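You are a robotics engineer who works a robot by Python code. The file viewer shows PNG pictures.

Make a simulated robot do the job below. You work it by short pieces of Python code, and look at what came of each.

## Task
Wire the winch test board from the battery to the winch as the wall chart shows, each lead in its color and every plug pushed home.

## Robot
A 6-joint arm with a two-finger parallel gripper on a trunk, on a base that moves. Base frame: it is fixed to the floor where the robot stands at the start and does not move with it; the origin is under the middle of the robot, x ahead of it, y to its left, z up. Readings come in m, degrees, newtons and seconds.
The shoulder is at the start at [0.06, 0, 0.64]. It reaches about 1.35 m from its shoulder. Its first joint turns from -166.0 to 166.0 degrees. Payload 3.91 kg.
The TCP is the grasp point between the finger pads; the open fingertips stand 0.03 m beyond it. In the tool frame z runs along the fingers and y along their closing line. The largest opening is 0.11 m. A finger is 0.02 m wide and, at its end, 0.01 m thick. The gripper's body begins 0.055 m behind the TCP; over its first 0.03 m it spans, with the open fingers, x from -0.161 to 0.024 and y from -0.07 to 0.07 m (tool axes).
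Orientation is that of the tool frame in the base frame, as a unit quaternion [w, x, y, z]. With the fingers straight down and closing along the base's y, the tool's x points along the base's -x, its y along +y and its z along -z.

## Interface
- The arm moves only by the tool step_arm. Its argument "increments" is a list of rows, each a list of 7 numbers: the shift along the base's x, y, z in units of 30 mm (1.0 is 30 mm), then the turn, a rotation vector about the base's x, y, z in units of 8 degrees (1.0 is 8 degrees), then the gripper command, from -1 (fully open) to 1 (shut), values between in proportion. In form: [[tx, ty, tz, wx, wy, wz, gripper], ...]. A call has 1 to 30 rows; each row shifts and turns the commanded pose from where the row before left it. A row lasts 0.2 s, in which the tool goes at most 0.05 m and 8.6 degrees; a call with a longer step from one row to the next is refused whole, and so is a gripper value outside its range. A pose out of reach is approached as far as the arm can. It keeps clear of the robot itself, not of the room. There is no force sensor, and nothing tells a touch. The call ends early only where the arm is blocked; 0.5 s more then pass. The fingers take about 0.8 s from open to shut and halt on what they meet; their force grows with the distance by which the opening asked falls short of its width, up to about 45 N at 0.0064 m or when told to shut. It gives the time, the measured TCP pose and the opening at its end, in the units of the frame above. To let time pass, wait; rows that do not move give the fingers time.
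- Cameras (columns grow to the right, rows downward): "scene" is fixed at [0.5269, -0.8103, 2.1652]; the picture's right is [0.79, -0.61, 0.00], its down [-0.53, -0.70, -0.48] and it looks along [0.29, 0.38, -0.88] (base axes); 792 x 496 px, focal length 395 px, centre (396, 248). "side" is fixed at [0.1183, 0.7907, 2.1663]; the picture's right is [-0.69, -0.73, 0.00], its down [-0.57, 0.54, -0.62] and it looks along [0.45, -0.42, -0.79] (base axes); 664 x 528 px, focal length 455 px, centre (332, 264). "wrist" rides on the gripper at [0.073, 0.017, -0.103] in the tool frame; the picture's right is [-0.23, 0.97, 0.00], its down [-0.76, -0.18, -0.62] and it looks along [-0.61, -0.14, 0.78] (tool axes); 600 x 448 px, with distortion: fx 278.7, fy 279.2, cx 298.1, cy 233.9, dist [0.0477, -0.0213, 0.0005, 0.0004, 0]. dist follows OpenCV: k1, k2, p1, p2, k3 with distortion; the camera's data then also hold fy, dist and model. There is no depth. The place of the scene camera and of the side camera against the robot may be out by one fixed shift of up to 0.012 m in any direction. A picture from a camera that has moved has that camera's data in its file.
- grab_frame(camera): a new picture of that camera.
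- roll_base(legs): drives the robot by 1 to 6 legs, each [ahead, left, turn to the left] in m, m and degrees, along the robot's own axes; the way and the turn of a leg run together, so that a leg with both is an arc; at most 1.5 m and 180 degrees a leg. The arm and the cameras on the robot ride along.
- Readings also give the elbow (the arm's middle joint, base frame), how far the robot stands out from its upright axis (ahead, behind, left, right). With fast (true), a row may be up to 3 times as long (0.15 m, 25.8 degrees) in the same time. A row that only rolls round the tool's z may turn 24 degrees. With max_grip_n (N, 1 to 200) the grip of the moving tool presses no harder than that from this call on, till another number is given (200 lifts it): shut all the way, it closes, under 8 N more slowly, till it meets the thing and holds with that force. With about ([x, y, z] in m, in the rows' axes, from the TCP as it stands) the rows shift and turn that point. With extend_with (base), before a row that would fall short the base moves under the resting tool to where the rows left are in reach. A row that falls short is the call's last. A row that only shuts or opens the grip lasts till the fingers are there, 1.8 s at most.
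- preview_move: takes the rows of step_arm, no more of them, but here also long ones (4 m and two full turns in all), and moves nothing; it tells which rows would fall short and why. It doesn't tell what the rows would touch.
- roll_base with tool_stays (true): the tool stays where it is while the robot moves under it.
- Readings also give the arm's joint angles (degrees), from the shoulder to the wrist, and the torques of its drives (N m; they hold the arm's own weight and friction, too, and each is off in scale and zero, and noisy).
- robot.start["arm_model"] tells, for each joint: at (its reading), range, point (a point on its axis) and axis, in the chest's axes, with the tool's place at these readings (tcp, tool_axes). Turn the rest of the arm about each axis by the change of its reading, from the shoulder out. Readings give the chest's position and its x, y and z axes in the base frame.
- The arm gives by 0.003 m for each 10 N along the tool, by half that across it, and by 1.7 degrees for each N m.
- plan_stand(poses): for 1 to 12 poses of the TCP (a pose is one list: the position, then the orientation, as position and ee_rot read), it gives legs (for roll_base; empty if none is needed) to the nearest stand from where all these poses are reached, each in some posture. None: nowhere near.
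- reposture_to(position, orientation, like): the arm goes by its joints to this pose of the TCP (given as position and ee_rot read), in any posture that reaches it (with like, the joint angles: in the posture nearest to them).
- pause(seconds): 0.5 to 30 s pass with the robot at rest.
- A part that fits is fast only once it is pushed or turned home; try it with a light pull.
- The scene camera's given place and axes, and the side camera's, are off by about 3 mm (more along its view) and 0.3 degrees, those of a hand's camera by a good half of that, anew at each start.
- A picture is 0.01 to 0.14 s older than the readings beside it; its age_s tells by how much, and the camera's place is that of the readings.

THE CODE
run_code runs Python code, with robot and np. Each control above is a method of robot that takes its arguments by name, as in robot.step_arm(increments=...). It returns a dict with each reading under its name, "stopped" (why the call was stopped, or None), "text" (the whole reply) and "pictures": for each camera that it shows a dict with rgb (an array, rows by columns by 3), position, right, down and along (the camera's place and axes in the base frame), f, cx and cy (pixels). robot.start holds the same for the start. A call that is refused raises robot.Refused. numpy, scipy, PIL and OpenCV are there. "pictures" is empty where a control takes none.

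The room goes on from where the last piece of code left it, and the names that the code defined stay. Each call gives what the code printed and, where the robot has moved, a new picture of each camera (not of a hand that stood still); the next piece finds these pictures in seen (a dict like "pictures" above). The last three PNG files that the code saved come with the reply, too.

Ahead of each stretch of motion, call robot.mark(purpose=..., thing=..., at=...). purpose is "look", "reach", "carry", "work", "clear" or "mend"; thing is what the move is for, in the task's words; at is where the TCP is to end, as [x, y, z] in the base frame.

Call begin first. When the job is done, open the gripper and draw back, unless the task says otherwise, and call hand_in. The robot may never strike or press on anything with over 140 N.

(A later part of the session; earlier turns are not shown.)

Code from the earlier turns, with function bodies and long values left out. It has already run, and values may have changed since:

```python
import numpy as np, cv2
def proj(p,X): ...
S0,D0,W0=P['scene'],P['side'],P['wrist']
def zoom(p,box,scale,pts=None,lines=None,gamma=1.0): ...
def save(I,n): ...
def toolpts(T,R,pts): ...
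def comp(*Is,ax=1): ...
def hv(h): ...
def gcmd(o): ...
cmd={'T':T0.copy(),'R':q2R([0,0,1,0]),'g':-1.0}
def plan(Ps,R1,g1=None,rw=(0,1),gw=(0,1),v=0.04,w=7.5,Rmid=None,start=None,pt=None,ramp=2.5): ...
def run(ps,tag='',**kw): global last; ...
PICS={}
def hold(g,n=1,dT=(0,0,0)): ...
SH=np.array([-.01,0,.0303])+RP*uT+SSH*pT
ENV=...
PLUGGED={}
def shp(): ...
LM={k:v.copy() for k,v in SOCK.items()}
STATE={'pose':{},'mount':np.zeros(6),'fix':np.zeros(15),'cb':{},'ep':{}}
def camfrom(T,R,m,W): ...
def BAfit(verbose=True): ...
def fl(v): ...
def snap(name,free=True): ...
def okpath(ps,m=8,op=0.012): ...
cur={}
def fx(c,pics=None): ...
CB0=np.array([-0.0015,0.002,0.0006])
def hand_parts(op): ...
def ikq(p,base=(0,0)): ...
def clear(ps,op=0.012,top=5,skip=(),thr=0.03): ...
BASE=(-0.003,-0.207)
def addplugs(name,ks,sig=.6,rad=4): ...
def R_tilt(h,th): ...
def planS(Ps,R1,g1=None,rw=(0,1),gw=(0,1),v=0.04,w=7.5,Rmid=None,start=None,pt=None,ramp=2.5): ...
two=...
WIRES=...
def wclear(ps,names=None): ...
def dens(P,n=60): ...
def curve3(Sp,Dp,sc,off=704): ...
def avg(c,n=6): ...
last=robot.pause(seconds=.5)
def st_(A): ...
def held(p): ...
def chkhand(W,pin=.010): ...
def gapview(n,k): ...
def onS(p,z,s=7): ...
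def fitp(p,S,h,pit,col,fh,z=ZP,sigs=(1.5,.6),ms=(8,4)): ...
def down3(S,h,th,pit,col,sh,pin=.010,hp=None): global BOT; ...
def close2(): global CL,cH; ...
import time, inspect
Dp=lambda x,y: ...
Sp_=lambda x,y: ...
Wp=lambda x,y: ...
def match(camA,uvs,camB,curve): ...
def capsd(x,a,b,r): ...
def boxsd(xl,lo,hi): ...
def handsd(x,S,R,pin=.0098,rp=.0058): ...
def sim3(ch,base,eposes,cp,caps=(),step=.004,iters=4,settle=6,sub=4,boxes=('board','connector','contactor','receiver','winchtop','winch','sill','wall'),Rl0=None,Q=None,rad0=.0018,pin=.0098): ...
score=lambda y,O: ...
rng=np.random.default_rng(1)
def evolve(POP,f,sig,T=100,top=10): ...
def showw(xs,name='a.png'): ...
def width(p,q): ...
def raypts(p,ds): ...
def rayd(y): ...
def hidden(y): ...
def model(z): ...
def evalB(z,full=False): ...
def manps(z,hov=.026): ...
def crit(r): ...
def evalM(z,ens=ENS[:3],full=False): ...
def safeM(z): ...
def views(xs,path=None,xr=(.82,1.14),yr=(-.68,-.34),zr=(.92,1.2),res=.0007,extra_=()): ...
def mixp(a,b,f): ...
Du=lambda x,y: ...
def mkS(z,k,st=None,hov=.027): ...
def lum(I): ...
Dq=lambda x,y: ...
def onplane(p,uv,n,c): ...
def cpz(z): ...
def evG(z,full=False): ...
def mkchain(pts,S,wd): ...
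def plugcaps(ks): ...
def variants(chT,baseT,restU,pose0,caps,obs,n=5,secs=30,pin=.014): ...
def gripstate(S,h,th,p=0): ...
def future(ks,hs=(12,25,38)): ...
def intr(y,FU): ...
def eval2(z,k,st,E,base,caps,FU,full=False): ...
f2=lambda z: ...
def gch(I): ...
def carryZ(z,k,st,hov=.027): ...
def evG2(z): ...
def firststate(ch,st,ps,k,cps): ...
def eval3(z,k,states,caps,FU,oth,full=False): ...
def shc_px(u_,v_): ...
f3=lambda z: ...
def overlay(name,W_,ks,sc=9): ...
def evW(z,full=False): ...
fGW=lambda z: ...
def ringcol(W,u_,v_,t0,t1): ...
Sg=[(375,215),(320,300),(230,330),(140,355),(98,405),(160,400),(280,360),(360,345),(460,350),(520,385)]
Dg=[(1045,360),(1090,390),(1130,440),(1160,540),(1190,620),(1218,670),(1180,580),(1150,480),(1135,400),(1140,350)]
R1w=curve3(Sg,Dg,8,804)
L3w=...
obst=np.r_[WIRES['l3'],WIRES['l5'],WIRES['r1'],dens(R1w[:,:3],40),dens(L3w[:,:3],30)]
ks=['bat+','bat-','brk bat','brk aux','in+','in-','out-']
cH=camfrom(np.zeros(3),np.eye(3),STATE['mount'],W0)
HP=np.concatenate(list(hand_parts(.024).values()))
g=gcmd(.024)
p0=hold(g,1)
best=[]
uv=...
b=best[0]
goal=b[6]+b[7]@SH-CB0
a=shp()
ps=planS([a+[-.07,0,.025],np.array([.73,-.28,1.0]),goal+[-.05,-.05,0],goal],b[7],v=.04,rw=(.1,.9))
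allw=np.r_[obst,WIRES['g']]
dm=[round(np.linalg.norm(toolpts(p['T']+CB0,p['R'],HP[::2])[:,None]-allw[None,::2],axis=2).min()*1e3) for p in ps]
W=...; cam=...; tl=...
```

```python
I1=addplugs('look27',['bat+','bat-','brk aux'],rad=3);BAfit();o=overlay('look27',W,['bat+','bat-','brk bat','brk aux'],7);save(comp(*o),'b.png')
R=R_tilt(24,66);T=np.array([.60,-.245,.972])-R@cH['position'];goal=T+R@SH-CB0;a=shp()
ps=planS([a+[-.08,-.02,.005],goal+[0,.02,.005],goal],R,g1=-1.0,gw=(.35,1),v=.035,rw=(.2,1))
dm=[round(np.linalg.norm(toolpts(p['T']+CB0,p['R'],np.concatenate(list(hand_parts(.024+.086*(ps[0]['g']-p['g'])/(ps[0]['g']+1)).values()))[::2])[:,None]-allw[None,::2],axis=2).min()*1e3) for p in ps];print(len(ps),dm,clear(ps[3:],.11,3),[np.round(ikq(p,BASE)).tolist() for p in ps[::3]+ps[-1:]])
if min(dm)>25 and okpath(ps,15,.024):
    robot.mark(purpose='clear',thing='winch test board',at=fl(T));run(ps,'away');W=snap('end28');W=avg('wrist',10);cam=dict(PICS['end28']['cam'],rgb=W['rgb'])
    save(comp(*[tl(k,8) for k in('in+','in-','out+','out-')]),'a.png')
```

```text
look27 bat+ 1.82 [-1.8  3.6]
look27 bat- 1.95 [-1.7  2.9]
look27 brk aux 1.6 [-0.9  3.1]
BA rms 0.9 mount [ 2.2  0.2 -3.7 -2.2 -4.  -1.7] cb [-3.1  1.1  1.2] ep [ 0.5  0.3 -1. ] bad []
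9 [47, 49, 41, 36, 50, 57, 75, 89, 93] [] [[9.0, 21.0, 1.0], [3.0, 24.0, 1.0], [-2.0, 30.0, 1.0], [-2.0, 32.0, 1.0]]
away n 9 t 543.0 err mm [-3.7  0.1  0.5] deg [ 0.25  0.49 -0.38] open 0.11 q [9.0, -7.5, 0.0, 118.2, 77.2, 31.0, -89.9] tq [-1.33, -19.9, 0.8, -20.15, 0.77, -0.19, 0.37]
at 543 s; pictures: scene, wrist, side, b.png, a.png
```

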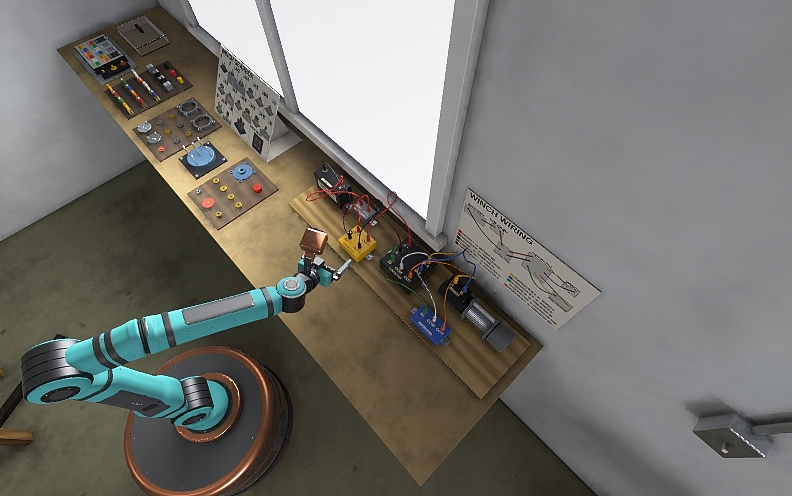

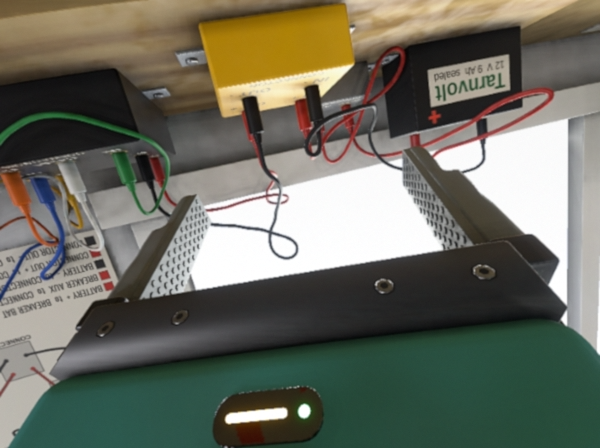

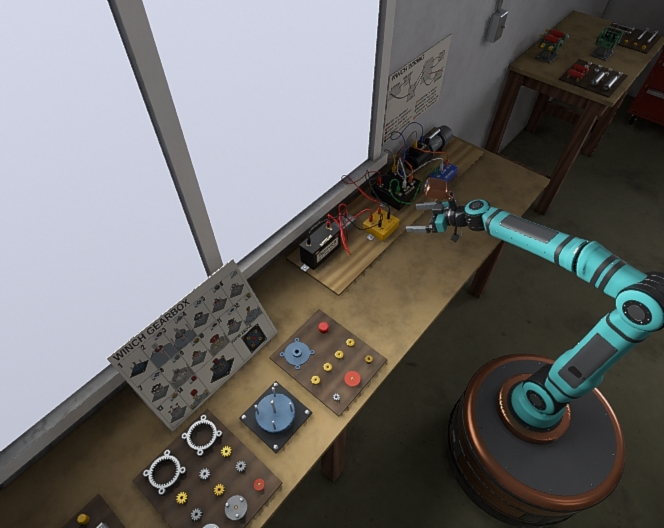

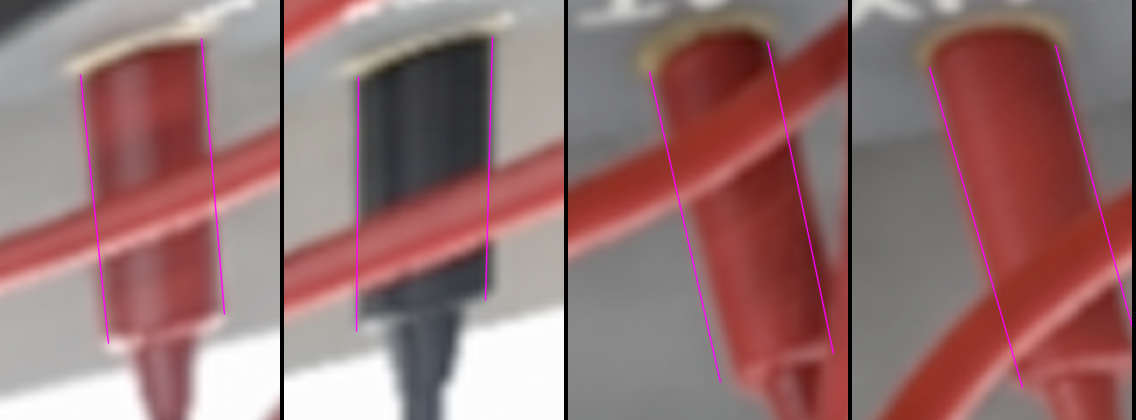

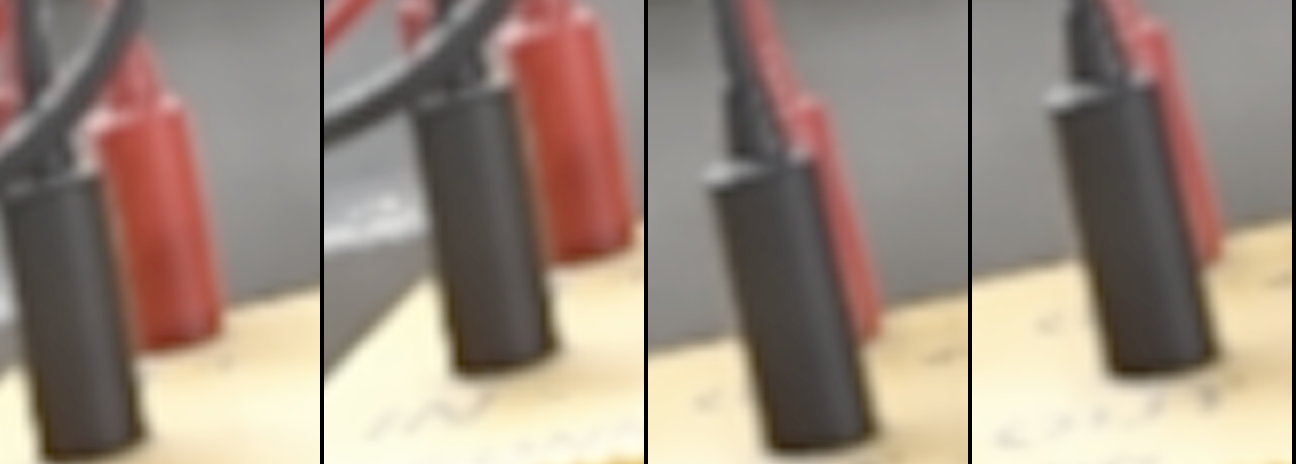

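```python
cur['scene']=avg('scene',6);cur['side']=avg('side',6)
s0=robot.start['pictures']['scene']['rgb'].astype(float);s1=cur['scene']['rgb'].astype(float);s1=s1*np.median(s0.reshape(-1,3),0)/np.median(s1.reshape(-1,3),0)
df=np.clip(np.abs(cv2.GaussianBlur(s0,(0,0),.8)-cv2.GaussianBlur(s1,(0,0),.8)).max(2)*4,0,255).astype(np.uint8)
save(comp(s0.astype(np.uint8),np.dstack([df]*3)),'a.png');save(zoom(fx('S'),(290,150,610,400),4.5,gamma=.75),'b.png');print(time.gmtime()[3:5],last['opening'],last['position'])
```

```text
(10, 32) 0.11 [0.722, -0.2107, 0.9972]
at 543 s; pictures: a.png, b.png
```

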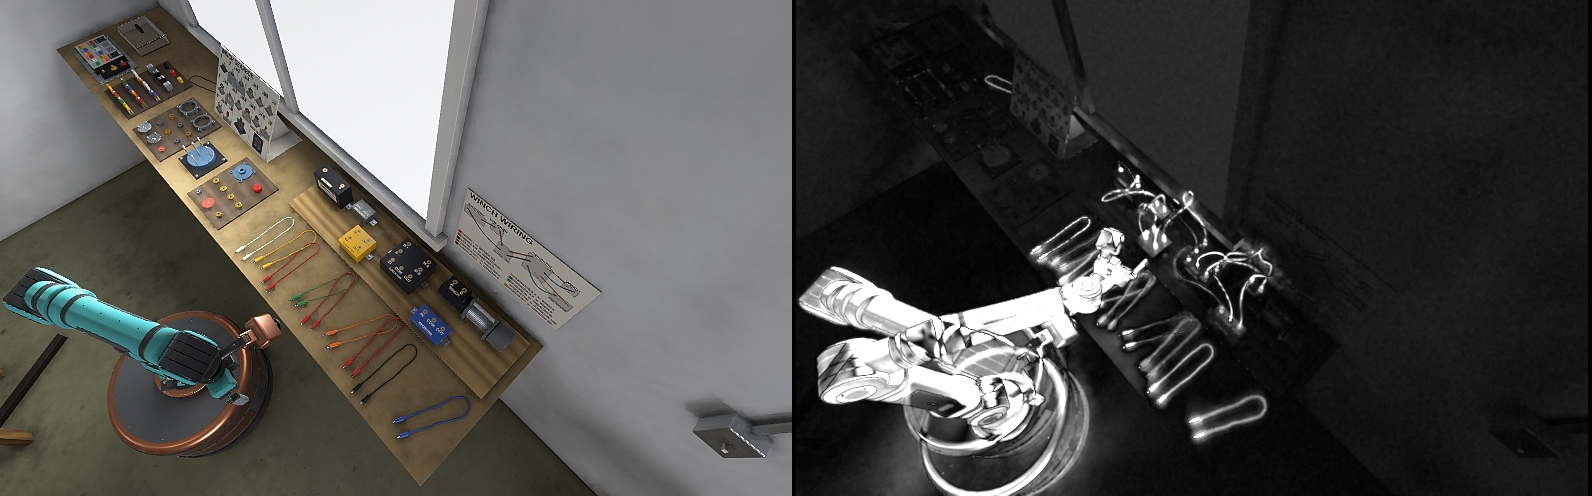

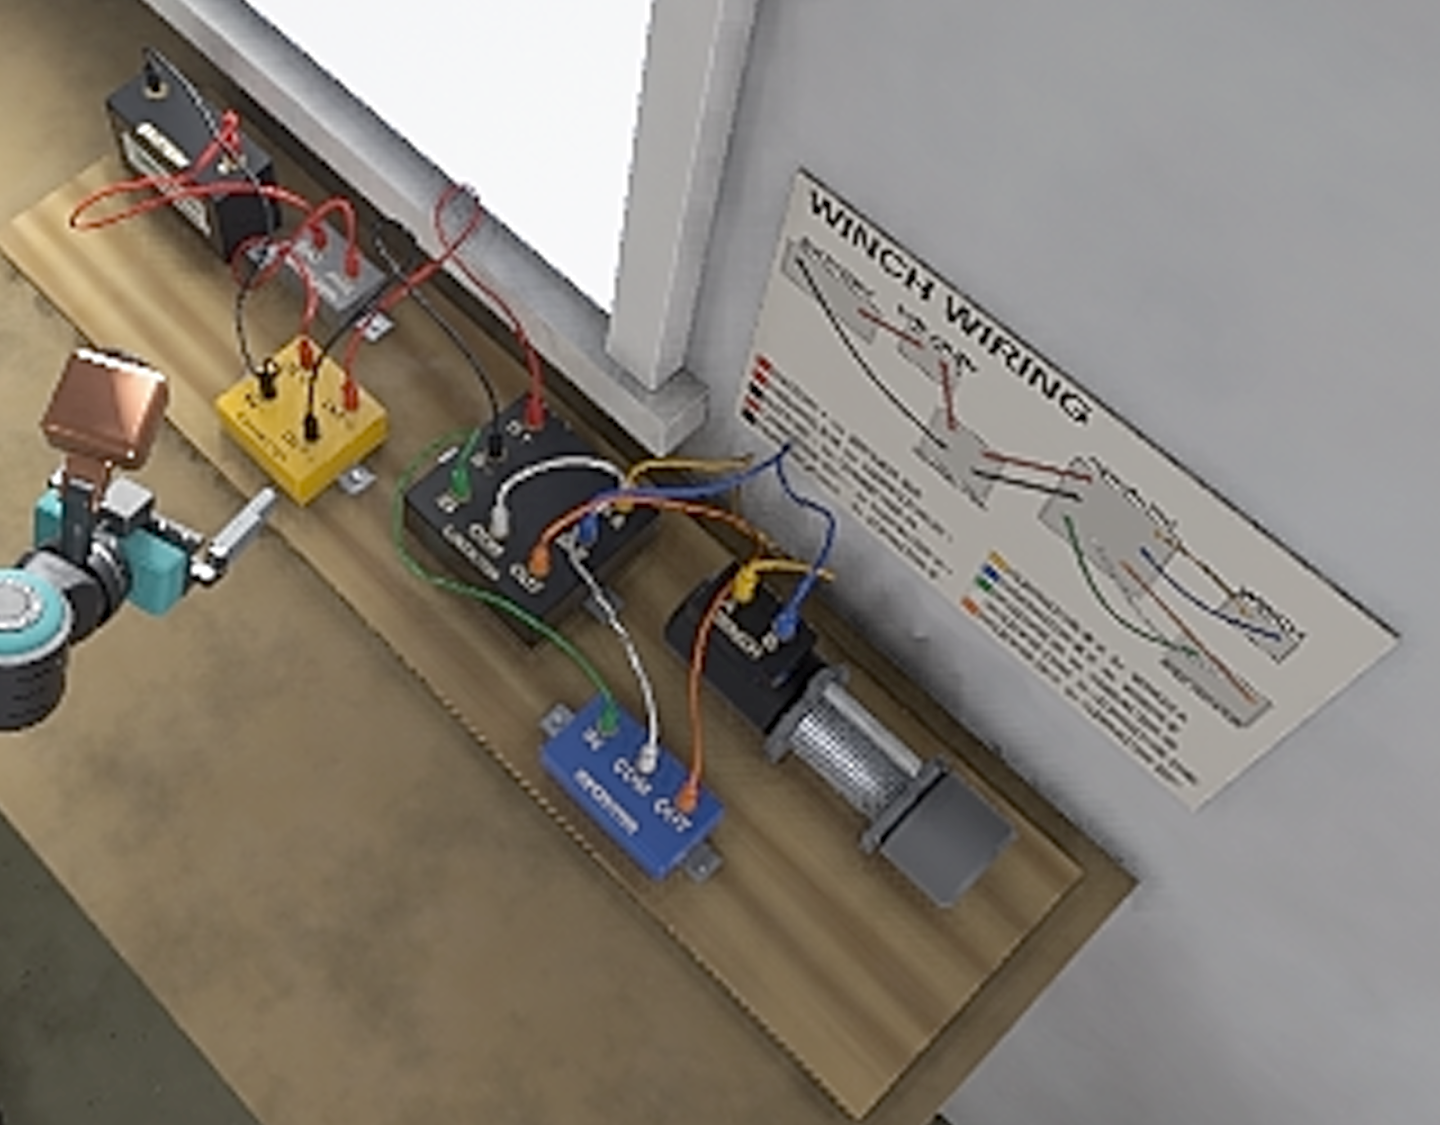

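Request:
hand_in()

```text
Handed in.
```

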